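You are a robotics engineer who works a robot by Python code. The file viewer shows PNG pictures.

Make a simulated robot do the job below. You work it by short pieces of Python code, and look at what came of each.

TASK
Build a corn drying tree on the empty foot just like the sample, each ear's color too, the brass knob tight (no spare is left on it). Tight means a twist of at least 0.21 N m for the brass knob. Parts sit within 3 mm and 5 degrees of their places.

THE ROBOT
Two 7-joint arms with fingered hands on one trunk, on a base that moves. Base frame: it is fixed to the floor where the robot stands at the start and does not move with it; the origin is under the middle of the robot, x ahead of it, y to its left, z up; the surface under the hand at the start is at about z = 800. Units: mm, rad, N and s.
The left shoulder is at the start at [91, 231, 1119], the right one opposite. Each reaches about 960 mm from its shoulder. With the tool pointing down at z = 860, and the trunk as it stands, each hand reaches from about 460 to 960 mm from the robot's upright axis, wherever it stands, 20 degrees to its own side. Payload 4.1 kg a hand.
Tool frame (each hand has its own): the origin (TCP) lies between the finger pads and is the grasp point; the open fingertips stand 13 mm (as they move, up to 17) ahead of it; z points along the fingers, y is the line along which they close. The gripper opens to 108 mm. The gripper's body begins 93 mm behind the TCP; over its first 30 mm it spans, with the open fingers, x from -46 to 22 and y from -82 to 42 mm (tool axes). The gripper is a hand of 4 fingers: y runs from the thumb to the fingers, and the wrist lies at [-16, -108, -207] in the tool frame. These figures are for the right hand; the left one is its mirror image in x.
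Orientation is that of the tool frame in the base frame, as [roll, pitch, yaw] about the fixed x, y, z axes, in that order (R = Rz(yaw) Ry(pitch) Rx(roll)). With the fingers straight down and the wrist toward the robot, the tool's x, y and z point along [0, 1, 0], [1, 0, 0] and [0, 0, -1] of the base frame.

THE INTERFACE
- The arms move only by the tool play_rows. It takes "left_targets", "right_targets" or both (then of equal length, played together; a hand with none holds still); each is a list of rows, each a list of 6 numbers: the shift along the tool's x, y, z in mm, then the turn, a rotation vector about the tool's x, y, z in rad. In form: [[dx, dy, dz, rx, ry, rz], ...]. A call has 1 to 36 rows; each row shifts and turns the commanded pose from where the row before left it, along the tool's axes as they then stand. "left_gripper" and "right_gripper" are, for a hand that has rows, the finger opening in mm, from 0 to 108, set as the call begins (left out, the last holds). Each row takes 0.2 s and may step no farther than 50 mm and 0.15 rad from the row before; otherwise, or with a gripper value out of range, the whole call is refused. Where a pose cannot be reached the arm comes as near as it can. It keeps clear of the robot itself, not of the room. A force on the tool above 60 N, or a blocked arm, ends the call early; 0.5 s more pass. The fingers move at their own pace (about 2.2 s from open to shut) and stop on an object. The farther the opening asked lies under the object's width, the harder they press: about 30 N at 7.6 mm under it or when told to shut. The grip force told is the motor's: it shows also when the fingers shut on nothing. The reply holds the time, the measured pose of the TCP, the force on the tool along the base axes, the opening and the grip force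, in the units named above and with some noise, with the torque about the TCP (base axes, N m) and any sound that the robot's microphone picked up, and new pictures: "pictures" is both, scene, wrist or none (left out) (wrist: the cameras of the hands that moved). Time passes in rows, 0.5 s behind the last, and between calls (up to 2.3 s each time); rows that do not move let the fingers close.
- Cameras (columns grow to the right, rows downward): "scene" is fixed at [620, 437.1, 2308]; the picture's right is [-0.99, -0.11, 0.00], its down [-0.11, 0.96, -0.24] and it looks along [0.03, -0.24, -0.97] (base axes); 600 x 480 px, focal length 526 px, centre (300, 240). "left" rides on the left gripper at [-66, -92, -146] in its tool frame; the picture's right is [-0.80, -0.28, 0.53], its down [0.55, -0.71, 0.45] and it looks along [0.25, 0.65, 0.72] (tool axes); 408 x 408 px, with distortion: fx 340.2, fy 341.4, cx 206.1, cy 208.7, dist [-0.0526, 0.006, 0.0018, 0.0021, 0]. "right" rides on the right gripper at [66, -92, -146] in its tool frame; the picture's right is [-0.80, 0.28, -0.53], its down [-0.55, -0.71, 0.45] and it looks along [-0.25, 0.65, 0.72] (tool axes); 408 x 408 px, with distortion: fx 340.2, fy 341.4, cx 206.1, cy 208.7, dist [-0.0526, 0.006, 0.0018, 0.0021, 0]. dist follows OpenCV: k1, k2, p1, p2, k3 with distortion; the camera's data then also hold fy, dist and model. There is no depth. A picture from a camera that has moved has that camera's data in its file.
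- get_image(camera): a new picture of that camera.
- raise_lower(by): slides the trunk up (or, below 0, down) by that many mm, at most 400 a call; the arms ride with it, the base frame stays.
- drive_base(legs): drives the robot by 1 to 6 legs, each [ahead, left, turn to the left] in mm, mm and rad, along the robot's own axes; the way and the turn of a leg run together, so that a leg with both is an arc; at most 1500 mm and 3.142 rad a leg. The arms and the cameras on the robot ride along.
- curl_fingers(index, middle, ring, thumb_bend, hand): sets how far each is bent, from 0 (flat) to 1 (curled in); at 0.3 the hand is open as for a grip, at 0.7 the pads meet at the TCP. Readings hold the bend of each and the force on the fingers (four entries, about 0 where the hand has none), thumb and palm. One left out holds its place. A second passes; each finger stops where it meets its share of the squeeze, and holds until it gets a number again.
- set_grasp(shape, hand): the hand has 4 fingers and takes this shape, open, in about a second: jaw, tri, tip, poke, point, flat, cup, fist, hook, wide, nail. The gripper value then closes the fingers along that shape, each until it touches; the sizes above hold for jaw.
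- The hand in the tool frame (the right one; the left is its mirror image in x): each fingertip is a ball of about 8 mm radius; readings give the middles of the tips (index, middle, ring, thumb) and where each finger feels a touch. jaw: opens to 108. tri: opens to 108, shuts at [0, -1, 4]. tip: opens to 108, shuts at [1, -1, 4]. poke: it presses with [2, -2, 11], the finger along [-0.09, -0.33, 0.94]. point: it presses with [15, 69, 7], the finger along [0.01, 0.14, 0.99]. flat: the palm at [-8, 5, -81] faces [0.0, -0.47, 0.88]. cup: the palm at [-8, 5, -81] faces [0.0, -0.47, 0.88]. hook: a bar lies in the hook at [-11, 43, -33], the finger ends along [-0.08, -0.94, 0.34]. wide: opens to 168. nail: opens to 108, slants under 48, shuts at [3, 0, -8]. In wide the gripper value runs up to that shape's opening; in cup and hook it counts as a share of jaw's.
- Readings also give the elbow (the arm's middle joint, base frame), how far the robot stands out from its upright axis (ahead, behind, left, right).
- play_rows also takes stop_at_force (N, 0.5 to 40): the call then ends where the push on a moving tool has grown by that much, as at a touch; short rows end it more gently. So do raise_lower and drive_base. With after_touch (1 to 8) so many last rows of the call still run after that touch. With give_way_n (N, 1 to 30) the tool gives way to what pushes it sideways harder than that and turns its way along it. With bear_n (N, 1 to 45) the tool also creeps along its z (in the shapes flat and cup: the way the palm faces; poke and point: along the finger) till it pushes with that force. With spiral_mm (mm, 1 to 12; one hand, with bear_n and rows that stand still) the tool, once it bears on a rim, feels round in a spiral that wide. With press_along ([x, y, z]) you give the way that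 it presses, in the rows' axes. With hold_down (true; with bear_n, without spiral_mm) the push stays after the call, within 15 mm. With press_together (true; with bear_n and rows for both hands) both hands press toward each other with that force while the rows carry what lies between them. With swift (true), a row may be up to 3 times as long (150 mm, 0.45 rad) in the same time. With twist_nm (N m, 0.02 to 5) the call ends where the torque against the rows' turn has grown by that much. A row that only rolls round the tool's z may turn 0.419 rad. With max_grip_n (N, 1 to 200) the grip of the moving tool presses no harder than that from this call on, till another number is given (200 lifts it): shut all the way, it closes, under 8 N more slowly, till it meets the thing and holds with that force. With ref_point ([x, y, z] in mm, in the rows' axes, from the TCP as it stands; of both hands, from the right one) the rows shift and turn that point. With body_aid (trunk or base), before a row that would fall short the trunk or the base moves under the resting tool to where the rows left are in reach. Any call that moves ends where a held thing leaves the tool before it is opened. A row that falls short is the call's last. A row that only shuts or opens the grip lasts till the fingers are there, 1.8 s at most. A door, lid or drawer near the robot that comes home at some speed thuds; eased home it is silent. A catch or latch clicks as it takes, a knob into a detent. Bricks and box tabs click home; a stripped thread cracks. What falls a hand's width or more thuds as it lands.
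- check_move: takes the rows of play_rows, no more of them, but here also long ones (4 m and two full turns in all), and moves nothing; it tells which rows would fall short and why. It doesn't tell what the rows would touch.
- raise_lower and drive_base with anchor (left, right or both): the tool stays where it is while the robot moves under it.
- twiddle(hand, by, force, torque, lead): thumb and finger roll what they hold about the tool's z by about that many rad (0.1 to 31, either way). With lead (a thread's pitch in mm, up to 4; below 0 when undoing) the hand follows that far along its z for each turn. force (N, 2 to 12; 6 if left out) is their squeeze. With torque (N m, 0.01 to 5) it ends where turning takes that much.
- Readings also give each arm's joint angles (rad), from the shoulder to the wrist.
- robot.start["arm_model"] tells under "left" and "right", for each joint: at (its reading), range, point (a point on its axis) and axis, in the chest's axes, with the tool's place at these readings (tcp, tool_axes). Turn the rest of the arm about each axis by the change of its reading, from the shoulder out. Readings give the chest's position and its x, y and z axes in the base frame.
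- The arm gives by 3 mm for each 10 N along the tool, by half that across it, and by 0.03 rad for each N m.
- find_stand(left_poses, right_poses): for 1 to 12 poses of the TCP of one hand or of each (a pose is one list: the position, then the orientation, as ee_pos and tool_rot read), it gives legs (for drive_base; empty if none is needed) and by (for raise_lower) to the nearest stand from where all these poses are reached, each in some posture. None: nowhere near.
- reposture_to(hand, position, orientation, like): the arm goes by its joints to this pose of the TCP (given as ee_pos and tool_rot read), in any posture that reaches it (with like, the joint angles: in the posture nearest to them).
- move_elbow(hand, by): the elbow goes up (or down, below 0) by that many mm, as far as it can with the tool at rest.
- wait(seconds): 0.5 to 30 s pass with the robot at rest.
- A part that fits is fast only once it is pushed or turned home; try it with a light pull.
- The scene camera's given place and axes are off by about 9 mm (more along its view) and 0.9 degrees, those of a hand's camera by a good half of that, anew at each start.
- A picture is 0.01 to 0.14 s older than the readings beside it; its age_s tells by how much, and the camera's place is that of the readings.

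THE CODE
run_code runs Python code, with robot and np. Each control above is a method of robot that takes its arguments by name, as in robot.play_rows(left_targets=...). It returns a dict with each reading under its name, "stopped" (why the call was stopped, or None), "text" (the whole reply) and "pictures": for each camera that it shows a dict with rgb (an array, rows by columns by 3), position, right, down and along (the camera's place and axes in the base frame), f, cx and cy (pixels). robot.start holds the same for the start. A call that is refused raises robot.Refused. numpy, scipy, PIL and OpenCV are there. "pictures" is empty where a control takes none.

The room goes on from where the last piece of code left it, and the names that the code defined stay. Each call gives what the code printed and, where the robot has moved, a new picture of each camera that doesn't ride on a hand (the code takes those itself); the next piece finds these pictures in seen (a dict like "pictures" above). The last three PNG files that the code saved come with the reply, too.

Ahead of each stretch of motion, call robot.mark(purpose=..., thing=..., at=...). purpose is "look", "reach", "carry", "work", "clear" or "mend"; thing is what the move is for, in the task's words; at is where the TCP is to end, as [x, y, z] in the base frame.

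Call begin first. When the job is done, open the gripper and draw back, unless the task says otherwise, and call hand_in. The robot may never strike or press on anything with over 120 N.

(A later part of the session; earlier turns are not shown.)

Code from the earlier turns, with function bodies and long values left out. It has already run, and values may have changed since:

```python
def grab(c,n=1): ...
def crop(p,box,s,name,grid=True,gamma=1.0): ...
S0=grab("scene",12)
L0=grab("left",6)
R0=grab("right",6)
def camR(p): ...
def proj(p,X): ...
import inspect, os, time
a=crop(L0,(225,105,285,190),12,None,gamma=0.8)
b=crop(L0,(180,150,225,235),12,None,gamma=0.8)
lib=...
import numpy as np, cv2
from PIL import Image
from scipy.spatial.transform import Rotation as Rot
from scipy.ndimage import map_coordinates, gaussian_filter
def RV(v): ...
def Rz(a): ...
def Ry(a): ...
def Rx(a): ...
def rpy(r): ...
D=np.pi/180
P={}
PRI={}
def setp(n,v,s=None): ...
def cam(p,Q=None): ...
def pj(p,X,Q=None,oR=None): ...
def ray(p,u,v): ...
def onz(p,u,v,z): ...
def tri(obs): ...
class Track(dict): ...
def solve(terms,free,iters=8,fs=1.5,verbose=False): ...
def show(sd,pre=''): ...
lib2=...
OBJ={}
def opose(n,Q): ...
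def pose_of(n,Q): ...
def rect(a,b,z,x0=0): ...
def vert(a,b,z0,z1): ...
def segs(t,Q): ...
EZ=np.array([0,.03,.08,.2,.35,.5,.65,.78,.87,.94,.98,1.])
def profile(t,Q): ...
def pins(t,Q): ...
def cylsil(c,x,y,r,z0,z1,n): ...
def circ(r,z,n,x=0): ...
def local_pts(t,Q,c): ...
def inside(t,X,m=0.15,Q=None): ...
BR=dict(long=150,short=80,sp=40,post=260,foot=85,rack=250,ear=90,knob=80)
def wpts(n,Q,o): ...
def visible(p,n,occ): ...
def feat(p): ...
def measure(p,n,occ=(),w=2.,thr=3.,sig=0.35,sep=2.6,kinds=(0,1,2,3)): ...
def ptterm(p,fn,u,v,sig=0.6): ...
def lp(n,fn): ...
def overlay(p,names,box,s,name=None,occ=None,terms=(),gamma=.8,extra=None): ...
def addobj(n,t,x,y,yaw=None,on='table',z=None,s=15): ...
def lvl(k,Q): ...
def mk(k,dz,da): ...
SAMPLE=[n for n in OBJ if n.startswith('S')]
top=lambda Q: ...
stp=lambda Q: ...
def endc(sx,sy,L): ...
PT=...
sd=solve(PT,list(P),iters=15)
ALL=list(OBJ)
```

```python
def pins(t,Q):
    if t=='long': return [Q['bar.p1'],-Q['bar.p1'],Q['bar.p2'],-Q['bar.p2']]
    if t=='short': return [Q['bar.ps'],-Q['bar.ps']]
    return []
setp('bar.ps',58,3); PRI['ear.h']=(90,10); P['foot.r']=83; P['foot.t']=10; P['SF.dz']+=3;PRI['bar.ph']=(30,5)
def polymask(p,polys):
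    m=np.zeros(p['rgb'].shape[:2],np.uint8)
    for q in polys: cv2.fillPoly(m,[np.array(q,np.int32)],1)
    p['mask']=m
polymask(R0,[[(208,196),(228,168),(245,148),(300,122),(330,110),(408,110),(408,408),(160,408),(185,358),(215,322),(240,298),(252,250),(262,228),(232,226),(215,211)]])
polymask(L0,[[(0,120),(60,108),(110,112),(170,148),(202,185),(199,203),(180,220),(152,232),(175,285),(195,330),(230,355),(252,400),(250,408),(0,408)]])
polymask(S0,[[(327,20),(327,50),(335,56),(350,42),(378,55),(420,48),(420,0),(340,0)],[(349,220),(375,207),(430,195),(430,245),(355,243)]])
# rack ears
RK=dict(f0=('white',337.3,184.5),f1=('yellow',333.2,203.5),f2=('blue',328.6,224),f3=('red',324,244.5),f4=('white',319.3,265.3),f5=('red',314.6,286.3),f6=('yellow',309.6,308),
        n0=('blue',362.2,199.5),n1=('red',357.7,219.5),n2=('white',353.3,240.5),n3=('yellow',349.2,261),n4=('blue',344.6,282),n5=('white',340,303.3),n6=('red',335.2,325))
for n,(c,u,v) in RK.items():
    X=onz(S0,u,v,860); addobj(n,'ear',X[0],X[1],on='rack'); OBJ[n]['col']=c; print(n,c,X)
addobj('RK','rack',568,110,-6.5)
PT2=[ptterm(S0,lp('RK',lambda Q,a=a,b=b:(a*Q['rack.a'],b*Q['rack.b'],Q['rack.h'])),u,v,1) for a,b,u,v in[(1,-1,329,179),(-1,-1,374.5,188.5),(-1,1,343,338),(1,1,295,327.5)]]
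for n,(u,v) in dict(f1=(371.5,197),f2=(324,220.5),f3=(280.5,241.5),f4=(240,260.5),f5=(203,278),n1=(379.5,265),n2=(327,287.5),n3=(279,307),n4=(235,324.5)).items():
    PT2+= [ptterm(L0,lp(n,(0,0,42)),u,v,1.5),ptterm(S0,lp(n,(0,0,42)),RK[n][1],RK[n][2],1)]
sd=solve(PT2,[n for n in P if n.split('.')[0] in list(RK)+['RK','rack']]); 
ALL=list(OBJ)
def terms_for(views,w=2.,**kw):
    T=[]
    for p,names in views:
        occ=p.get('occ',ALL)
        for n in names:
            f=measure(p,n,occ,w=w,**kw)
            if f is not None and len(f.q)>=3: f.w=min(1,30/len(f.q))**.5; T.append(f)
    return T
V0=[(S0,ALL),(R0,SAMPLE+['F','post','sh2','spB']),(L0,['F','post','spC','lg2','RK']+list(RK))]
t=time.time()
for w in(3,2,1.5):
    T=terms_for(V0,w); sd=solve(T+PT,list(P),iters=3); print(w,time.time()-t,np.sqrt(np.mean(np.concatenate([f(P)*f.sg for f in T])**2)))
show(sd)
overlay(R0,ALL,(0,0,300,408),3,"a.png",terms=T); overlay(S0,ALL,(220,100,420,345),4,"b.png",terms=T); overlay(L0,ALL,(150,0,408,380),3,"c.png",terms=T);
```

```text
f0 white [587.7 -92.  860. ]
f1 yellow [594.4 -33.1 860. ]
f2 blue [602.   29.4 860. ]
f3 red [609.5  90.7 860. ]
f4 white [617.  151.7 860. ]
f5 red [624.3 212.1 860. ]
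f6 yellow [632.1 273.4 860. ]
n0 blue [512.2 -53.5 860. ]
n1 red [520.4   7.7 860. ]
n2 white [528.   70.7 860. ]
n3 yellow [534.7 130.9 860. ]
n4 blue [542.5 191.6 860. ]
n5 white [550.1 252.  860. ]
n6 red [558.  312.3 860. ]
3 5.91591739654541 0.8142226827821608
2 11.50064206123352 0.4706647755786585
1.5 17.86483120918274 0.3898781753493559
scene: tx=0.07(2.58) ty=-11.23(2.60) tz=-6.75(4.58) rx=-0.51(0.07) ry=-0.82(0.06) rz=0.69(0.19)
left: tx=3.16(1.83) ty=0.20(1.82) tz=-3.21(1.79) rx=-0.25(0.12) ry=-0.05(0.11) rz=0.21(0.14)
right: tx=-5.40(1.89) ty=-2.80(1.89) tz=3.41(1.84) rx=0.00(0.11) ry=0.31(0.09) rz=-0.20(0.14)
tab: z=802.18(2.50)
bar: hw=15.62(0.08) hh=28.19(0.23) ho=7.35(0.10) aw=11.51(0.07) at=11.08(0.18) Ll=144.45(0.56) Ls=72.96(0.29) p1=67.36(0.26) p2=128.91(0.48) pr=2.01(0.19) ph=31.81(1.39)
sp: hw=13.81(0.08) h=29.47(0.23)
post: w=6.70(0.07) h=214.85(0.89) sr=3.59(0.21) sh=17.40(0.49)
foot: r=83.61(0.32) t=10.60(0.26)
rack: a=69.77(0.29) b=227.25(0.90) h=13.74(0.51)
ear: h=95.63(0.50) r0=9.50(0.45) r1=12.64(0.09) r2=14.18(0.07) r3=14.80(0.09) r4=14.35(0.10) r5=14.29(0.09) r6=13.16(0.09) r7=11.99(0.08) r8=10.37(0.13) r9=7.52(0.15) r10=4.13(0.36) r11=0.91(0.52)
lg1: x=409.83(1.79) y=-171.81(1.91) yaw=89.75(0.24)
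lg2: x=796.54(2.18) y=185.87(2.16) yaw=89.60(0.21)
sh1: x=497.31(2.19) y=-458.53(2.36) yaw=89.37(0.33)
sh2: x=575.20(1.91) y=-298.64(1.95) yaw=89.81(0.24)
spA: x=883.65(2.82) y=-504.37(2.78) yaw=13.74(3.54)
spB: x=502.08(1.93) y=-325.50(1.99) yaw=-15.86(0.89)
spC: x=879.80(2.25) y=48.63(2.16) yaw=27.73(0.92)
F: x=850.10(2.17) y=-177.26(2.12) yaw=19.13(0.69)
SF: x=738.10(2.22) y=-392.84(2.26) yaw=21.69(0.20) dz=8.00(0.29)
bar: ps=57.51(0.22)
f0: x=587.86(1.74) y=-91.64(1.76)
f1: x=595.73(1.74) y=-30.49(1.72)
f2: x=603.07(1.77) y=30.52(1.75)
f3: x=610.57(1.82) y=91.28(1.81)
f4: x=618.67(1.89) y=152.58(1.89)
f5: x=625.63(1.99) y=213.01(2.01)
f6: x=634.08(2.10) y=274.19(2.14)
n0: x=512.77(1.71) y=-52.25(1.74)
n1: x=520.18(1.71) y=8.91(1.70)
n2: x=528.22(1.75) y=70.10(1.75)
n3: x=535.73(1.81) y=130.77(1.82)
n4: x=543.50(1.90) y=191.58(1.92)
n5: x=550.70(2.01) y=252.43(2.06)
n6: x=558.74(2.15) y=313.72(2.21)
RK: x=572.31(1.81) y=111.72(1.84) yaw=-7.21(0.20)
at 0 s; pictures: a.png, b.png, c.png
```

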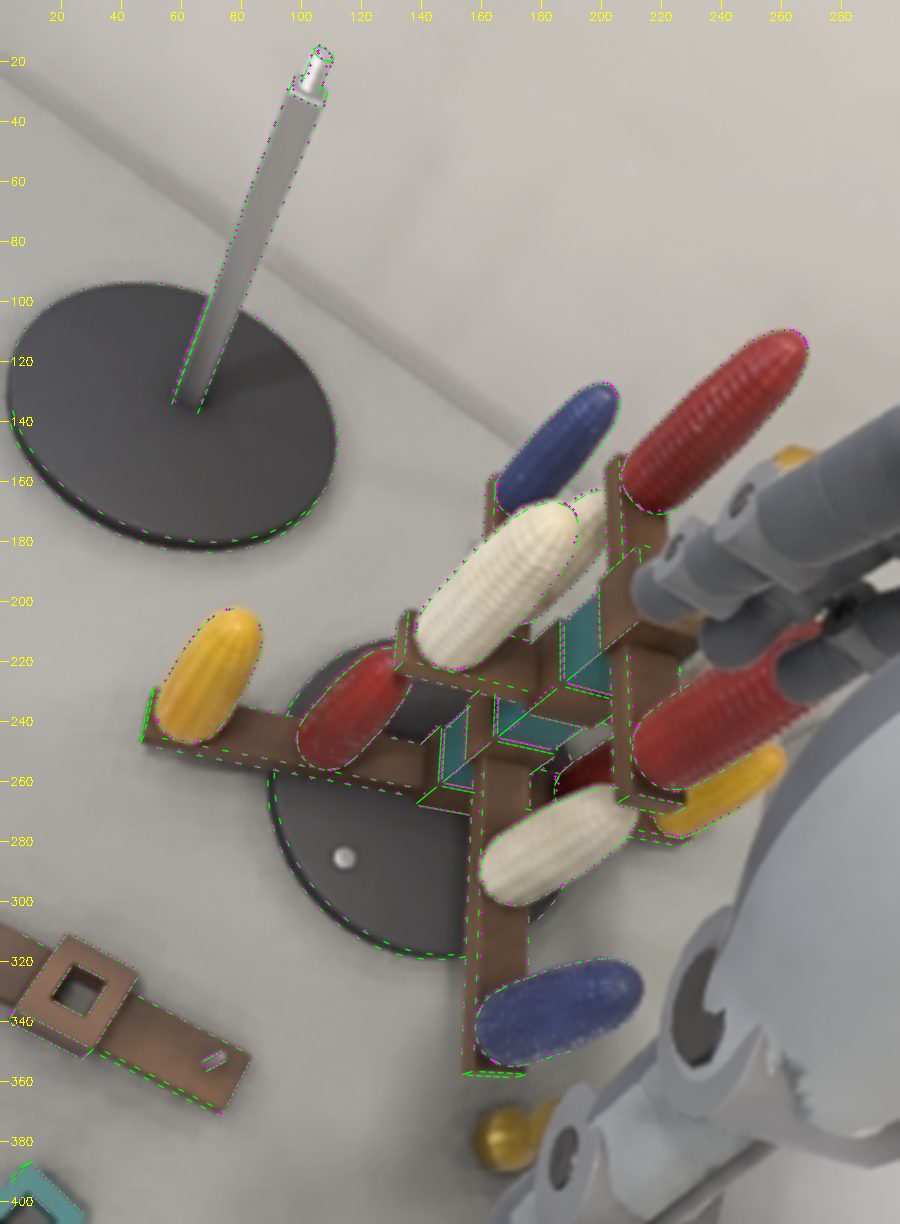

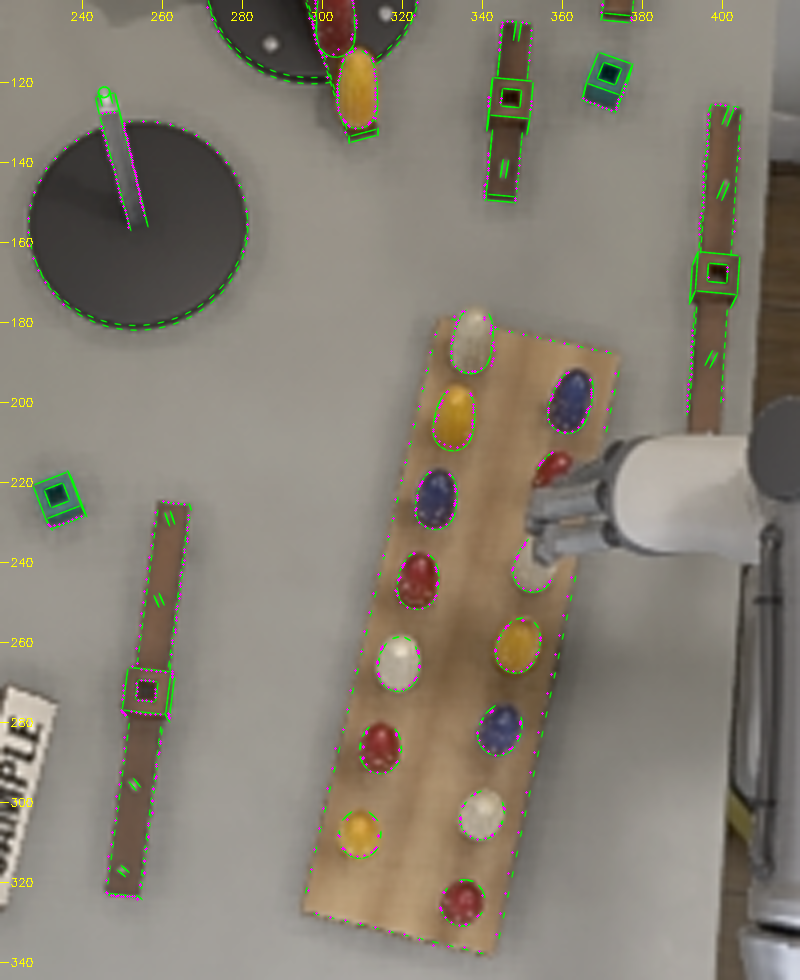

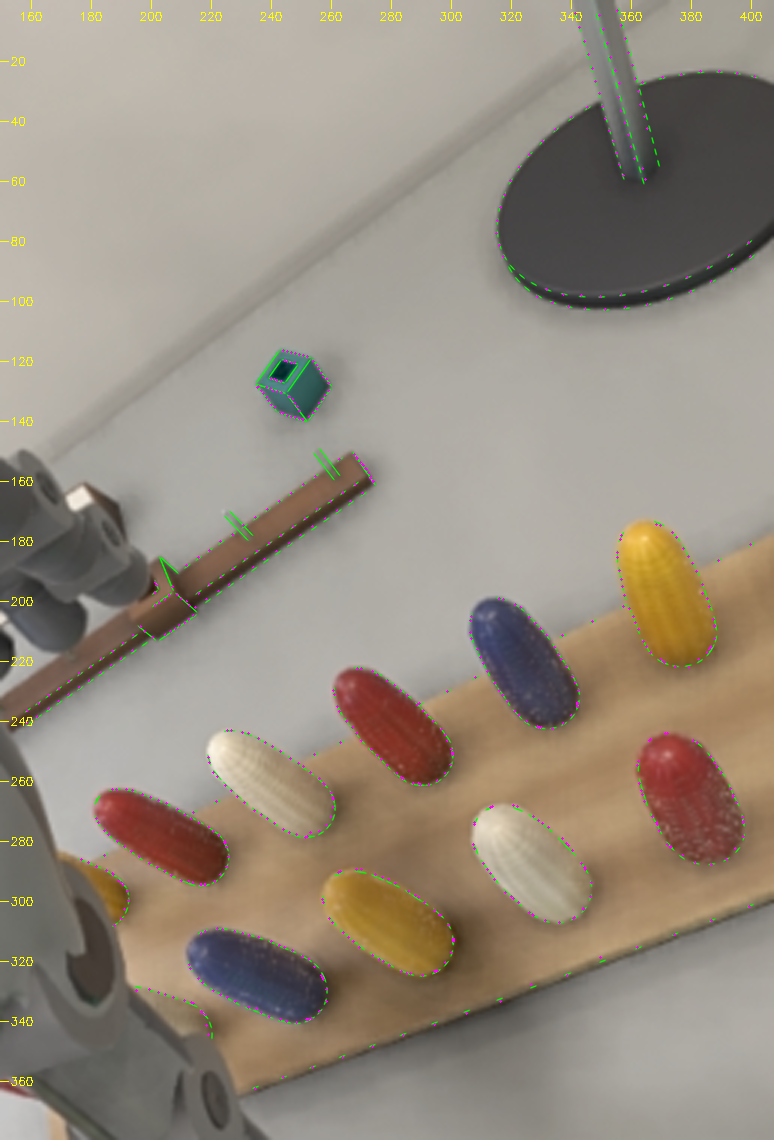

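```python
lib3 = r'''
AM=robot.start['arm_model']
ST=dict(robot.start)
def chest(st=None):
    st=ST if st is None else st
    u,_,vt=np.linalg.svd(np.array(st['chest axes']).T); return np.array(st['chest position'],float),u@vt
for h in AM:
    m=AM[h]; m['A']=np.array(m['axis'])/np.linalg.norm(m['axis'],axis=1)[:,None]; m['Pt']=np.array(m['point']); u,_,vt=np.linalg.svd(np.array(m['tool_axes']).T); m['R0']=u@vt; m['rg']=np.array(m['range'])
def fk(h,q,ch=None):
    m=AM[h]; t,R=chest() if ch is None else ch; pts=[];axs=[];fr=[]
    for i in range(7):
        p=R@m['Pt'][i]+t; a=R@m['A'][i]; pts.append(p);axs.append(a)
        dR=RV(a*(q[i]-m['at'][i])); t=dR@(t-p)+p; R=dR@R; fr.append((t,R))
    return R@np.array(m['tcp'])+t,R@m['R0'],np.array(pts),np.array(axs),fr
def lg(R): return cv2.Rodrigues(R)[0].ravel()
def ik(h,p,R,q0,ch=None,it=60,qn=None,marg=0.03):
    q=np.array(q0,float); rg=AM[h]['rg']
    for k in range(it):
        t,Rt,pts,ax,_=fk(h,q,ch); e=np.r_[(p-t)/300,lg(R@Rt.T)]
        if np.abs(e).max()<3e-4 and (qn is None or k>12): break
        J=np.vstack([np.cross(ax,t-pts).T/300,ax.T]); W=np.ones(7)
        for _ in range(3):
            Jw=J*W; Ji=Jw.T@np.linalg.inv(Jw@Jw.T+1e-4*np.eye(6)); dq=W*(Ji@e)
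            if qn is not None and k<12: dq+=W*((np.eye(7)-Ji@Jw)@(qn-q))*.3
            bad=((q+dq>rg[:,1]-marg)&(dq>0)&(q>rg[:,1]-marg-1e-6))|((q+dq<rg[:,0]+marg)&(dq<0)&(q<rg[:,0]+marg+1e-6))
            if not bad.any(): break
            W[bad]=0
        s=np.abs(dq).max(); q=np.clip(q+dq*min(1,.3/max(s,1e-9)),rg[:,0]+marg,rg[:,1]-marg)
    t,Rt,pts,ax,_=fk(h,q,ch)
    return q,np.linalg.norm(p-t),np.linalg.norm(lg(R@Rt.T)),pts
def ori(h,psi,phi=0,tau=0):
    """psi: heading of the index side; phi: lean (wrist goes back from the index side); tau: lean about tool x"""
    R=Rz(psi*D)@Ry(-phi*D)@Rx(np.pi) if h=='right' else Rz(psi*D+np.pi)@Ry(phi*D)@Rx(np.pi)
    return R@Rx(tau*D)
def pose(h,st=None):
    st=ST if st is None else st; return np.array(st[h+'_ee_pos'],float),rpy(st[h+'_tool_rot'])
'''
open('lib3.py','w').write(lib3); exec(lib3)
for h in AM:
    t,R,pts,_,_=fk(h,ST[h+'_joint angles']); print(h,t,ST[h+'_ee_pos'],lg(R@pose(h)[1].T)/D,pts[3],ST[h+'_elbow'],pts[5],pts[6])
# table edges and walls
print('far edge',onz(R0,20,41,802),onz(R0,140,125,802),onz(L0,200,127,802),onz(L0,330,27,802),onz(S0,230,35,802),onz(S0,179,363,802))
print('far band top',onz(R0,20,31,802),onz(R0,140,116,802),onz(L0,200,119,802),onz(L0,330,20,802))
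print('near edge',onz(S0,416.5,51,802),onz(S0,396,386,802),'right wall',onz(S0,415,141,0),onz(S0,495,147,0))
o=cam(S0)[0]
for u,v in[(221.5,0),(229,30)]:
    _,d=ray(S0,u,v); print('corner ray',[o+d*(y-o[1])/d[1] for y in(-600,-650,-690)])
for u,v in[(150,424),(172,425),(140,443),(100,455),(45,478)]: print([onz(S0,u,v,z) for z in (800,1000)])
Image.fromarray(np.hstack([crop(S0,(150,0,260,240),4,None,gamma=1.6),crop(S0,(100,240,210,480),4,None,gamma=1.6)])).save('a.png')
```

```text
left [ 472.6  102.4 1110.8] [476.9, 101.2, 1107.2] [-0.1 -0.2 -0. ] [ 367.4  447.9 1275.8] [363.4, 447.0, 1274.8] [ 363.5  118.8 1317.2] [ 396.7  118.7 1273.4]
right [ 570.  -360.3 1129.9] [574.9, -360.5, 1126.3] [-0.2 -0.2 -0. ] [ 261.8 -574.7 1161.2] [259.3, -575.7, 1158.7] [ 461.4 -376.1 1336.8] [ 494.6 -376.2 1292.9]
far edge [982.6 -10.6 802. ] [ 988.1 -265.9  802. ] [992.1 133.1 802. ] [ 995.8 -195.5  802. ] [ 981.6 -590.2  802. ] [984.1 460.5 802. ]
far band top [1004.1    4.9  802. ] [1009.2 -255.5  802. ] [1015.7  124.9  802. ] [1014.7 -207.   802. ]
near edge [ 373.4 -588.1  802. ] [374.5 459.1 802. ] right wall [ 224.1 -647.8    0. ] [-150.  -653.7    0. ]
corner ray [array([ 985.6, -600. ,  958.8]), array([1003.4, -650. ,  892.7]), array([1017.6, -690. ,  839.8])]
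corner ray [array([ 984.5, -600. ,  814.2]), array([1002.2, -650. ,  741.1]), array([1016.3, -690. ,  682.6])]
[array([1038.5,  630.4,  800. ]), array([ 983.5,  603.7, 1000. ])]
[array([977.7, 626.5, 800. ]), array([ 930.7,  600.3, 1000. ])]
[array([1057.4,  681.8,  800. ]), array([ 999.9,  648.3, 1000. ])]
[array([1160.7,  723.7,  800. ]), array([1089.5,  684.7, 1000. ])]
[array([1297.9,  796.9,  800. ]), array([1208.6,  748.2, 1000. ])]
at 0 s; pictures: a.png
```

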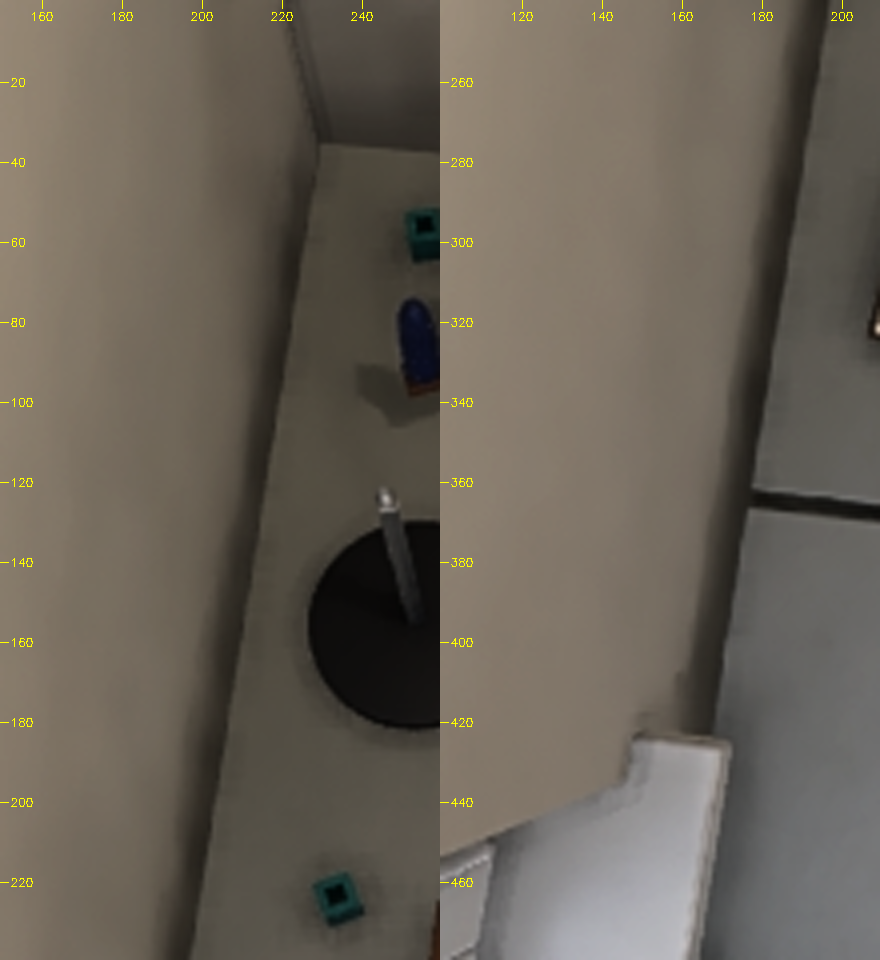

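```python
for h in AM:
    t,R,_,_,_=fk(h,ST[h+'_joint angles']); c,Rc=chest(); AM[h]['tcp']=list(np.array(AM[h]['tcp'])+Rc.T@(pose(h)[0]-t))
rng=np.random.default_rng(0)
def sols(h,p,R,ch=None,n=14):
    out=[]; rg=AM[h]['rg']
    for k in range(n):
        q0=np.array(ST[h+'_joint angles']) if k==0 else rg[:,0]+(rg[:,1]-rg[:,0])*rng.uniform(.15,.85,7)
        q,e,a,pts=ik(h,p,R,q0,ch,it=40)
        if e<1 and a<.01: out.append((q,pts[3],k))
        elif k==0: first=(e,a)
    return out
def rep(name,h,p,psi,phi,tau=0,d=(0,0,0)):
    c,Rc=chest(); R=ori(h,psi,phi,tau); p=np.array(p,float); ch=(c+np.array(d),Rc)
    q,e,a,pts=ik(h,p,R,ST[h+'_joint angles'],ch,it=80)
    print(f"{name:14s}{h:6s} psi={psi} phi={phi} d={d} err={e:.0f},{a:.2f} q={np.round(q,1)} elbow={np.round(pts[3])} wrist={np.round(pts[5])}")
for d in[(0,0,0),(60,0,0)]:
    rep('post top','left',(850,-177,1065),-71,30,d=d); rep('post low','left',(850,-177,840),-71,30,d=d)
    rep('post top','right',(850,-177,1065),19,30,d=d); rep('post low','right',(850,-177,840),19,30,d=d)
    rep('post top neg','right',(850,-177,1065),109,-45,d=d); rep('post low neg','right',(850,-177,840),109,-45,d=d)
    rep('lg1','right',(410,-172,824),90,30,d=d);rep('lg1 pinR','right',(410,-301,880),90,0,d=d);rep('lg1 pinL','right',(410,-43,880),90,0,d=d)
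    rep('lg2','left',(797,186,824),-90,30,d=d);rep('lg2','right',(797,186,824),90,30,d=d)
    rep('spA','right',(884,-504,826),14,30,d=d);rep('spA','right',(884,-504,826),104,30,d=d);rep('spA','right',(884,-504,826),104,0,d=d);rep('spB','right',(502,-325,826),74,30,d=d);rep('spB','right',(502,-325,826),-16,30,d=d);rep('spC','left',(880,49,826),-62,30,d=d);rep('spC','right',(880,49,826),28,30,d=d)
    rep('sh1','right',(497,-459,824),90,20,d=d);rep('sh2','left',(575,-299,824),-90,20,d=d);rep('knob','right',(605,-500,850),90,0,d=d)
    print()
```

```text
post top      left   psi=-71 phi=30 d=(0, 0, 0) err=0,0.00 q=[ 1.8  0.1 -1.   0.3 -2.   1.  -2. ] elbow=[ 448.  105. 1188.] wrist=[ 704. -100. 1239.]
post low      left   psi=-71 phi=30 d=(0, 0, 0) err=0,0.00 q=[ 1.5  0.  -1.1  0.4 -2.2  0.8 -1.9] elbow=[ 453.  113. 1064.] wrist=[ 704. -100. 1014.]
post top      right  psi=19 phi=30 d=(0, 0, 0) err=0,0.00 q=[ 1.5  0.6 -0.7  1.1 -2.6  1.7 -1.3] elbow=[ 465. -323. 1137.] wrist=[ 700. -109. 1239.]
post low      right  psi=19 phi=30 d=(0, 0, 0) err=0,0.00 q=[ 1.2  0.5 -0.7  1.1 -2.8  1.5 -1.1] elbow=[ 447. -329.  999.] wrist=[ 700. -109. 1014.]
post top neg  right  psi=109 phi=-45 d=(0, 0, 0) err=0,0.00 q=[ 1.8  0.7 -1.4  1.  -2.2  1.3 -3. ] elbow=[ 453. -309. 1222.] wrist=[ 698.  -84. 1225.]
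post low neg  right  psi=109 phi=-45 d=(0, 0, 0) err=0,0.00 q=[ 1.3  0.5 -1.1  1.1 -2.7  1.3 -2.9] elbow=[ 461. -316. 1044.] wrist=[ 698.  -84. 1000.]
lg1           right  psi=90 phi=30 d=(0, 0, 0) err=0,0.00 q=[ 0.1  1.  -0.2  2.5 -2.2  1.2 -2. ] elbow=[ 135. -566.  901.] wrist=[ 297. -291.  998.]
lg1 pinR      right  psi=90 phi=0 d=(0, 0, 0) err=18,0.07 q=[ 0.2  1.5 -0.1  2.5 -2.   1.4 -2.1] elbow=[ 130. -619. 1079.] wrist=[ 294. -330. 1089.]
lg1 pinL      right  psi=90 phi=0 d=(0, 0, 0) err=0,0.00 q=[ 1.3  0.6 -1.1  2.4 -2.2  2.  -1.3] elbow=[ 456. -351. 1076.] wrist=[ 297.  -59. 1091.]
lg2           left   psi=-90 phi=30 d=(0, 0, 0) err=0,0.00 q=[ 1.1  0.9 -1.1  1.1 -1.5  0.7 -2.7] elbow=[ 392.  460. 1028.] wrist=[684. 306. 998.]
lg2           right  psi=90 phi=30 d=(0, 0, 0) err=0,0.00 q=[ 1.3  0.1 -0.7  0.7 -2.3  0.9 -2.2] elbow=[ 453. -174.  996.] wrist=[684.  67. 998.]
spA           right  psi=14 phi=30 d=(0, 0, 0) err=0,0.00 q=[ 1.1  0.8 -0.5  0.7 -2.7  1.1 -1.6] elbow=[ 406. -435. 1018.] wrist=[ 741. -423. 1000.]
spA           right  psi=104 phi=30 d=(0, 0, 0) err=223,0.82 q=[ 0.7  1.1 -0.5  0.7 -1.6  1.  -3. ] elbow=[ 279. -547.  981.] wrist=[ 590. -659.  949.]
spA           right  psi=104 phi=0 d=(0, 0, 0) err=291,0.74 q=[ 1.   1.4 -1.1  0.8 -1.7  0.7 -3. ] elbow=[ 274. -573. 1109.] wrist=[ 590. -666. 1065.]
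spB           right  psi=74 phi=30 d=(0, 0, 0) err=0,0.00 q=[ 0.1  1.5 -0.2  2.1 -2.1  0.7 -1.9] elbow=[ 112. -620. 1063.] wrist=[ 360. -408. 1000.]
spB           right  psi=-16 phi=30 d=(0, 0, 0) err=0,0.00 q=[ 1.4  1.1 -1.6  2.1 -2.1  1.9  0.2] elbow=[ 381. -485. 1136.] wrist=[ 419. -183. 1000.]
spC           left   psi=-62 phi=30 d=(0, 0, 0) err=0,0.00 q=[ 1.3  0.5 -1.1  0.9 -2.2  0.8 -1.7] elbow=[ 464.  304. 1048.] wrist=[ 724.  102. 1000.]
spC           right  psi=28 phi=30 d=(0, 0, 0) err=15,0.03 q=[ 1.6 -0.1 -0.8  0.1 -2.8  1.  -1.2] elbow=[ 434.  -61. 1089.] wrist=[ 717.  100. 1005.]
sh1           right  psi=90 phi=20 d=(0, 0, 0) err=14,0.06 q=[-0.2  1.2  0.3  1.8 -1.7  1.1 -3. ] elbow=[  57. -595.  951.] wrist=[ 379. -551. 1013.]
sh2           left   psi=-90 phi=20 d=(0, 0, 0) err=0,0.00 q=[ 1.6  0.1 -1.3  1.3 -2.3  1.2 -1.4] elbow=[ 456.  116. 1080.] wrist=[ 462. -211. 1016.]
knob          right  psi=90 phi=0 d=(0, 0, 0) err=0,0.00 q=[ 0.4  1.5 -0.4  1.6 -1.8  1.  -2.9] elbow=[ 174. -610. 1068.] wrist=[ 492. -516. 1061.]

post top      left   psi=-71 phi=30 d=(60, 0, 0) err=0,0.00 q=[ 1.8  0.3 -1.1  0.8 -2.1  1.2 -1.7] elbow=[ 525.  176. 1189.] wrist=[ 704. -100. 1239.]
post low      left   psi=-71 phi=30 d=(60, 0, 0) err=0,0.00 q=[ 1.5  0.2 -1.2  0.9 -2.3  1.  -1.5] elbow=[ 529.  179. 1061.] wrist=[ 704. -100. 1014.]
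post top      right  psi=19 phi=30 d=(60, 0, 0) err=0,0.00 q=[ 1.4  0.7 -0.7  1.3 -2.6  1.9 -1.2] elbow=[ 513. -362. 1127.] wrist=[ 700. -109. 1239.]
post low      right  psi=19 phi=30 d=(60, 0, 0) err=0,0.00 q=[ 1.1  0.6 -0.8  1.4 -2.8  1.7 -1.1] elbow=[ 489. -368.  983.] wrist=[ 700. -109. 1014.]
post top neg  right  psi=109 phi=-45 d=(60, 0, 0) err=0,0.00 q=[ 1.6  0.7 -1.   1.3 -2.5  1.6 -3. ] elbow=[ 512. -355. 1171.] wrist=[ 698.  -84. 1225.]
post low neg  right  psi=109 phi=-45 d=(60, 0, 0) err=0,0.00 q=[ 1.3  0.6 -1.1  1.4 -2.7  1.4 -2.8] elbow=[ 508. -357. 1041.] wrist=[ 698.  -84. 1000.]
lg1           right  psi=90 phi=30 d=(60, 0, 0) err=69,0.27 q=[-0.4  0.9  0.2  2.5 -1.9  1.1 -2.4] elbow=[  23. -545.  885.] wrist=[ 282. -357.  975.]
lg1 pinR      right  psi=90 phi=0 d=(60, 0, 0) err=21,0.06 q=[-1.1  2.   1.1  2.5 -2.   0.9 -1.9] elbow=[ 170. -595. 1229.] wrist=[ 327. -333. 1098.]
lg1 pinL      right  psi=90 phi=0 d=(60, 0, 0) err=7,0.02 q=[ 1.5  0.5 -1.2  2.5 -2.   2.  -1. ] elbow=[ 532. -289. 1120.] wrist=[ 303.  -49. 1092.]
lg2           left   psi=-90 phi=30 d=(60, 0, 0) err=0,0.00 q=[ 1.1  1.  -1.1  1.4 -1.6  0.6 -2.5] elbow=[ 420.  501. 1046.] wrist=[684. 306. 998.]
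lg2           right  psi=90 phi=30 d=(60, 0, 0) err=0,0.00 q=[ 1.2  0.2 -0.8  1.1 -2.4  1.  -2. ] elbow=[ 509. -216.  972.] wrist=[684.  67. 998.]
spA           right  psi=14 phi=30 d=(60, 0, 0) err=0,0.00 q=[ 0.9  0.9 -0.5  1.1 -2.7  1.2 -1.4] elbow=[ 413. -493.  997.] wrist=[ 741. -423. 1000.]
spA           right  psi=104 phi=30 d=(60, 0, 0) err=321,1.00 q=[ 0.4  1.2 -0.4  0.7 -1.3  1.  -3. ] elbow=[ 254. -584.  972.] wrist=[ 539. -743.  909.]
spA           right  psi=104 phi=0 d=(60, 0, 0) err=278,0.67 q=[ 0.8  1.5 -1.1  1.  -1.5  0.6 -3. ] elbow=[ 269. -601. 1119.] wrist=[ 584. -673. 1043.]
spB           right  psi=74 phi=30 d=(60, 0, 0) err=0,0.00 q=[-0.2  1.6 -0.   2.3 -2.2  0.6 -1.7] elbow=[ 134. -623. 1117.] wrist=[ 360. -408. 1000.]
spB           right  psi=-16 phi=30 d=(60, 0, 0) err=0,0.00 q=[ 1.4  1.1 -1.7  2.3 -2.   2.   0.4] elbow=[ 443. -482. 1145.] wrist=[ 419. -183. 1000.]
spC           left   psi=-62 phi=30 d=(60, 0, 0) err=0,0.00 q=[ 1.3  0.6 -1.2  1.2 -2.3  1.  -1.5] elbow=[ 512.  354. 1052.] wrist=[ 724.  102. 1000.]
spC           right  psi=28 phi=30 d=(60, 0, 0) err=0,0.00 q=[ 1.3  0.1 -0.9  0.9 -2.8  1.5 -1. ] elbow=[ 520. -175. 1019.] wrist=[ 722.   93. 1000.]
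sh1           right  psi=90 phi=20 d=(60, 0, 0) err=9,0.05 q=[-0.4  1.3  0.3  1.9 -1.6  0.9 -3. ] elbow=[  61. -607. 1007.] wrist=[ 386. -543. 1010.]
sh2           left   psi=-90 phi=20 d=(60, 0, 0) err=0,0.00 q=[ 1.6  0.1 -1.4  1.4 -2.3  1.3 -1.2] elbow=[ 515.  111. 1089.] wrist=[ 462. -211. 1016.]
knob          right  psi=90 phi=0 d=(60, 0, 0) err=0,0.00 q=[ 0.2  1.6 -0.3  1.8 -1.7  0.8 -2.8] elbow=[ 182. -620. 1120.] wrist=[ 492. -516. 1061.]
at 0 s; pictures: none, as the robot has not moved
```

```python
def eul(R): return Rot.from_matrix(R).as_euler('xyz').tolist()
def fs(h,p,psi,phi,tau=0):
    try:
        r=robot.find_stand(**{h+'_poses':[list(map(float,p))+eul(ori(h,psi,phi,tau))]}); print(h,p,psi,phi,'->',r['text'])
    except robot.Refused as e: print('refused',e)
fs('right',(884,-504,826),104,0); fs('right',(884,-504,826),90,0); fs('right',(884,-504,826),90,0,10)
for x in(900,940,980,1020,1100): fs('right',(x,-230,900),90,0)
fs('left',(850,-177,840),-71,30); fs('right',(410,-172,824),90,30)
print(ori('right',90,0,10)@np.array([-16,-108,-207]))
```

```text
right (884, -504, 826) 104 0 -> legs: [[150.0, -150.0, 0.0]]
by: 0.0
right (884, -504, 826) 90 0 -> legs: [[150.0, -75.0, 0.0]]
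by: 0.0
right (884, -504, 826) 90 0 -> legs: [[225.0, 0.0, 0.0]]
by: 0.0
right (900, -230, 900) 90 0 -> legs: [[150.0, 0.0, 0.0]]
by: 0.0
right (940, -230, 900) 90 0 -> legs: [[225.0, 0.0, 0.0]]
by: 0.0
right (980, -230, 900) 90 0 -> legs: [[225.0, 0.0, 0.0]]
by: 0.0
right (1020, -230, 900) 90 0 -> legs: [[300.0, 0.0, 0.0]]
by: 0.0
right (1100, -230, 900) 90 0 -> legs: [[300.0, 0.0, 0.0], [0.0, 0.0, 0.262]]
by: 0.0
left (850, -177, 840) -71 30 -> legs: [[150.0, 0.0, 0.0]]
by: 0.0
right (410, -172, 824) 90 30 -> legs: []
by: 0.0
[-70.4 -16.  222.6]
at 0 s; pictures: scene
```

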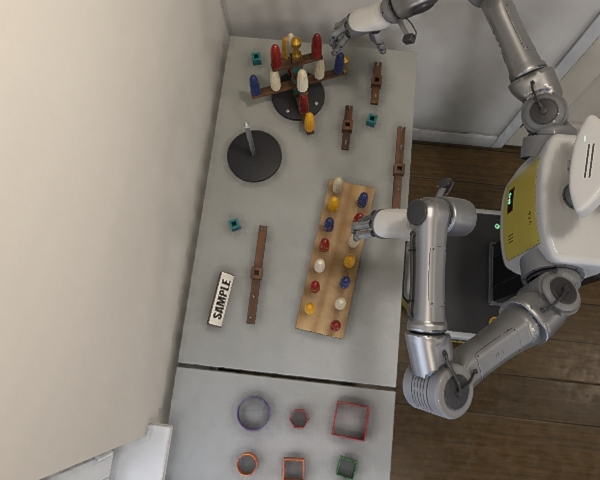

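```python
for x in(1150,1200,1300,1500): fs('right',(x,-230,900),90,0)
for y in(-700,-900,-1200): fs('right',(500,y,900),90,0)
for y in(900,1200,1500): fs('left',(600,y,900),-90,0)
fs('left',(850,-500,900),-90,0)
```

```text
right (1150, -230, 900) 90 0 -> legs: [[375.0, 0.0, 0.0]]
by: 100.0
right (1200, -230, 900) 90 0 -> legs: [[375.0, 0.0, 0.0], [0.0, 0.0, 0.262]]
by: 100.0
right (1300, -230, 900) 90 0 -> legs: [[375.0, 0.0, 0.0], [0.0, 0.0, 0.262]]
by: 100.0
right (1500, -230, 900) 90 0 -> legs: None
by: None
right (500, -700, 900) 90 0 -> legs: []
by: 0.0
right (500, -900, 900) 90 0 -> legs: [[75.0, -150.0, 0.0]]
by: 0.0
right (500, -1200, 900) 90 0 -> legs: None
by: None
left (600, 900, 900) -90 0 -> legs: [[75.0, 225.0, 0.0]]
by: 0.0
left (600, 1200, 900) -90 0 -> legs: [[75.0, 525.0, 0.0]]
by: 0.0
left (600, 1500, 900) -90 0 -> legs: [[75.0, 825.0, 0.0]]
by: 0.0
left (850, -500, 900) -90 0 -> legs: [[225.0, -225.0, 0.0], [0.0, 0.0, -0.262]]
by: 0.0
at 0 s; pictures: scene
```

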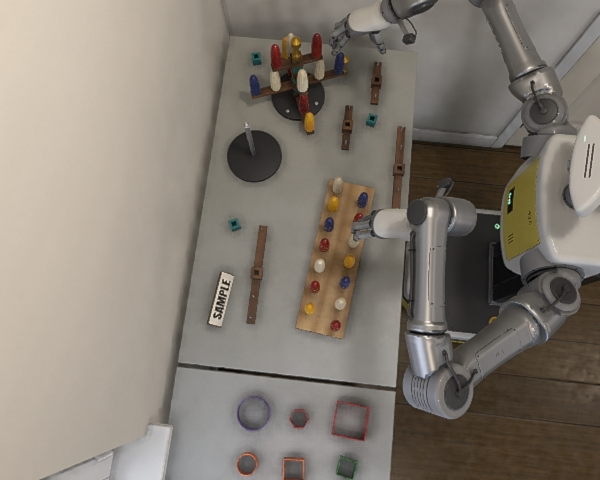

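```python
LOG=[]
def upd(r):
    for k,v in r.items():
        if k not in('pictures',): ST[k]=v
    LOG.append({k:v for k,v in r.items() if k!='pictures'}); return r
def brief(h):
    p,R=pose(h); print(f"t={ST['time_s']} stop={ST['stopped']} {h}: pos={p} rpy={np.round(np.array(ST[h+'_tool_rot'])/D,1)} F={ST[h+'_ft_force']} T={ST[h+'_wrist_torque']} open={ST[h+'_opening']} grip={ST[h+'_grasp_force']} elbow={ST[h+'_elbow']} chestz={ST['chest position'][2]}")
robot.mark(purpose="reach",thing="yellow ear",at=[634,274,876])
r=upd(robot.set_grasp(shape="tri",hand="left")); print(r['text'])
L0b=grab('left',3); S1=grab('scene',4)
Image.fromarray(np.hstack([crop(L0b,(0,0,408,408),2,None),np.pad(crop(S1,(330,170,432,272),8,None),((0,0),(0,0),(0,0)))])).save('a.png')
print(L0b['position'],L0b['along'])
```

```text
time_s: 0.9
left_ee_pos: [476.9, 101.0, 1107.5]
left_tool_rot: [-3.142, -0.003, 1.571]
left_ft_force: [-0.3, 0.3, -0.3]
left_wrist_torque: [-0.03, 0.0, 0.01]
left_opening: 105.2
left_grasp_force: 0.0
left_shape: tri
left_bend: [0.3, 0.3, 0.93, 0.31]
left_finger forces: [0.1, 0.0, 0.1, 0.0, 0.1, 0.1]
left_fingertips: [[-10.0, 60.0, 4.0], [10.3, 61.6, 3.6], [27.5, -7.3, -56.8], [7.2, -60.4, 1.1]]
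left_joint angles: [1.813, 1.091, -1.033, 2.094, -1.639, 1.686, -1.742]
left_elbow: [363.4, 447.0, 1274.8]
right_ee_pos: [575.0, -360.7, 1126.1]
right_tool_rot: [-3.14, -0.002, 1.57]
right_ft_force: [-0.1, 0.5, 0.1]
right_wrist_torque: [-0.01, 0.0, 0.02]
right_opening: 107.9
right_grasp_force: 0.1
right_shape: jaw
right_bend: [0.3, 0.3, 0.3, 0.3]
right_finger forces: [0.1, 0.1, 0.1, 0.0, 0.1, 0.1]
right_fingertips: [[8.4, 61.3, 4.7], [-9.9, 61.2, 3.5], [-28.0, 61.9, -0.2], [-7.2, -61.1, 2.6]]
right_joint angles: [1.138, 1.426, -0.412, 1.738, -1.721, 1.646, -2.601]
right_elbow: [259.3, -575.7, 1158.7]
trunk travel left (down, up): [-600.0, 340.0]
robot x, y, heading: [-4.0, -1.7, -0.001]
stands out: [656.0, 289.0, 517.0, 652.0]
chest position: [4.1, -1.2, 1093.8]
chest axes: [[1.0, 0.0, -0.0037], [0.0, 1.0, 0.001], [0.0037, -0.001, 1.0]]
[ 384.4   35.5 1254.1] [ 0.6  0.3 -0.7]
at 1 s; pictures: scene, a.png
```

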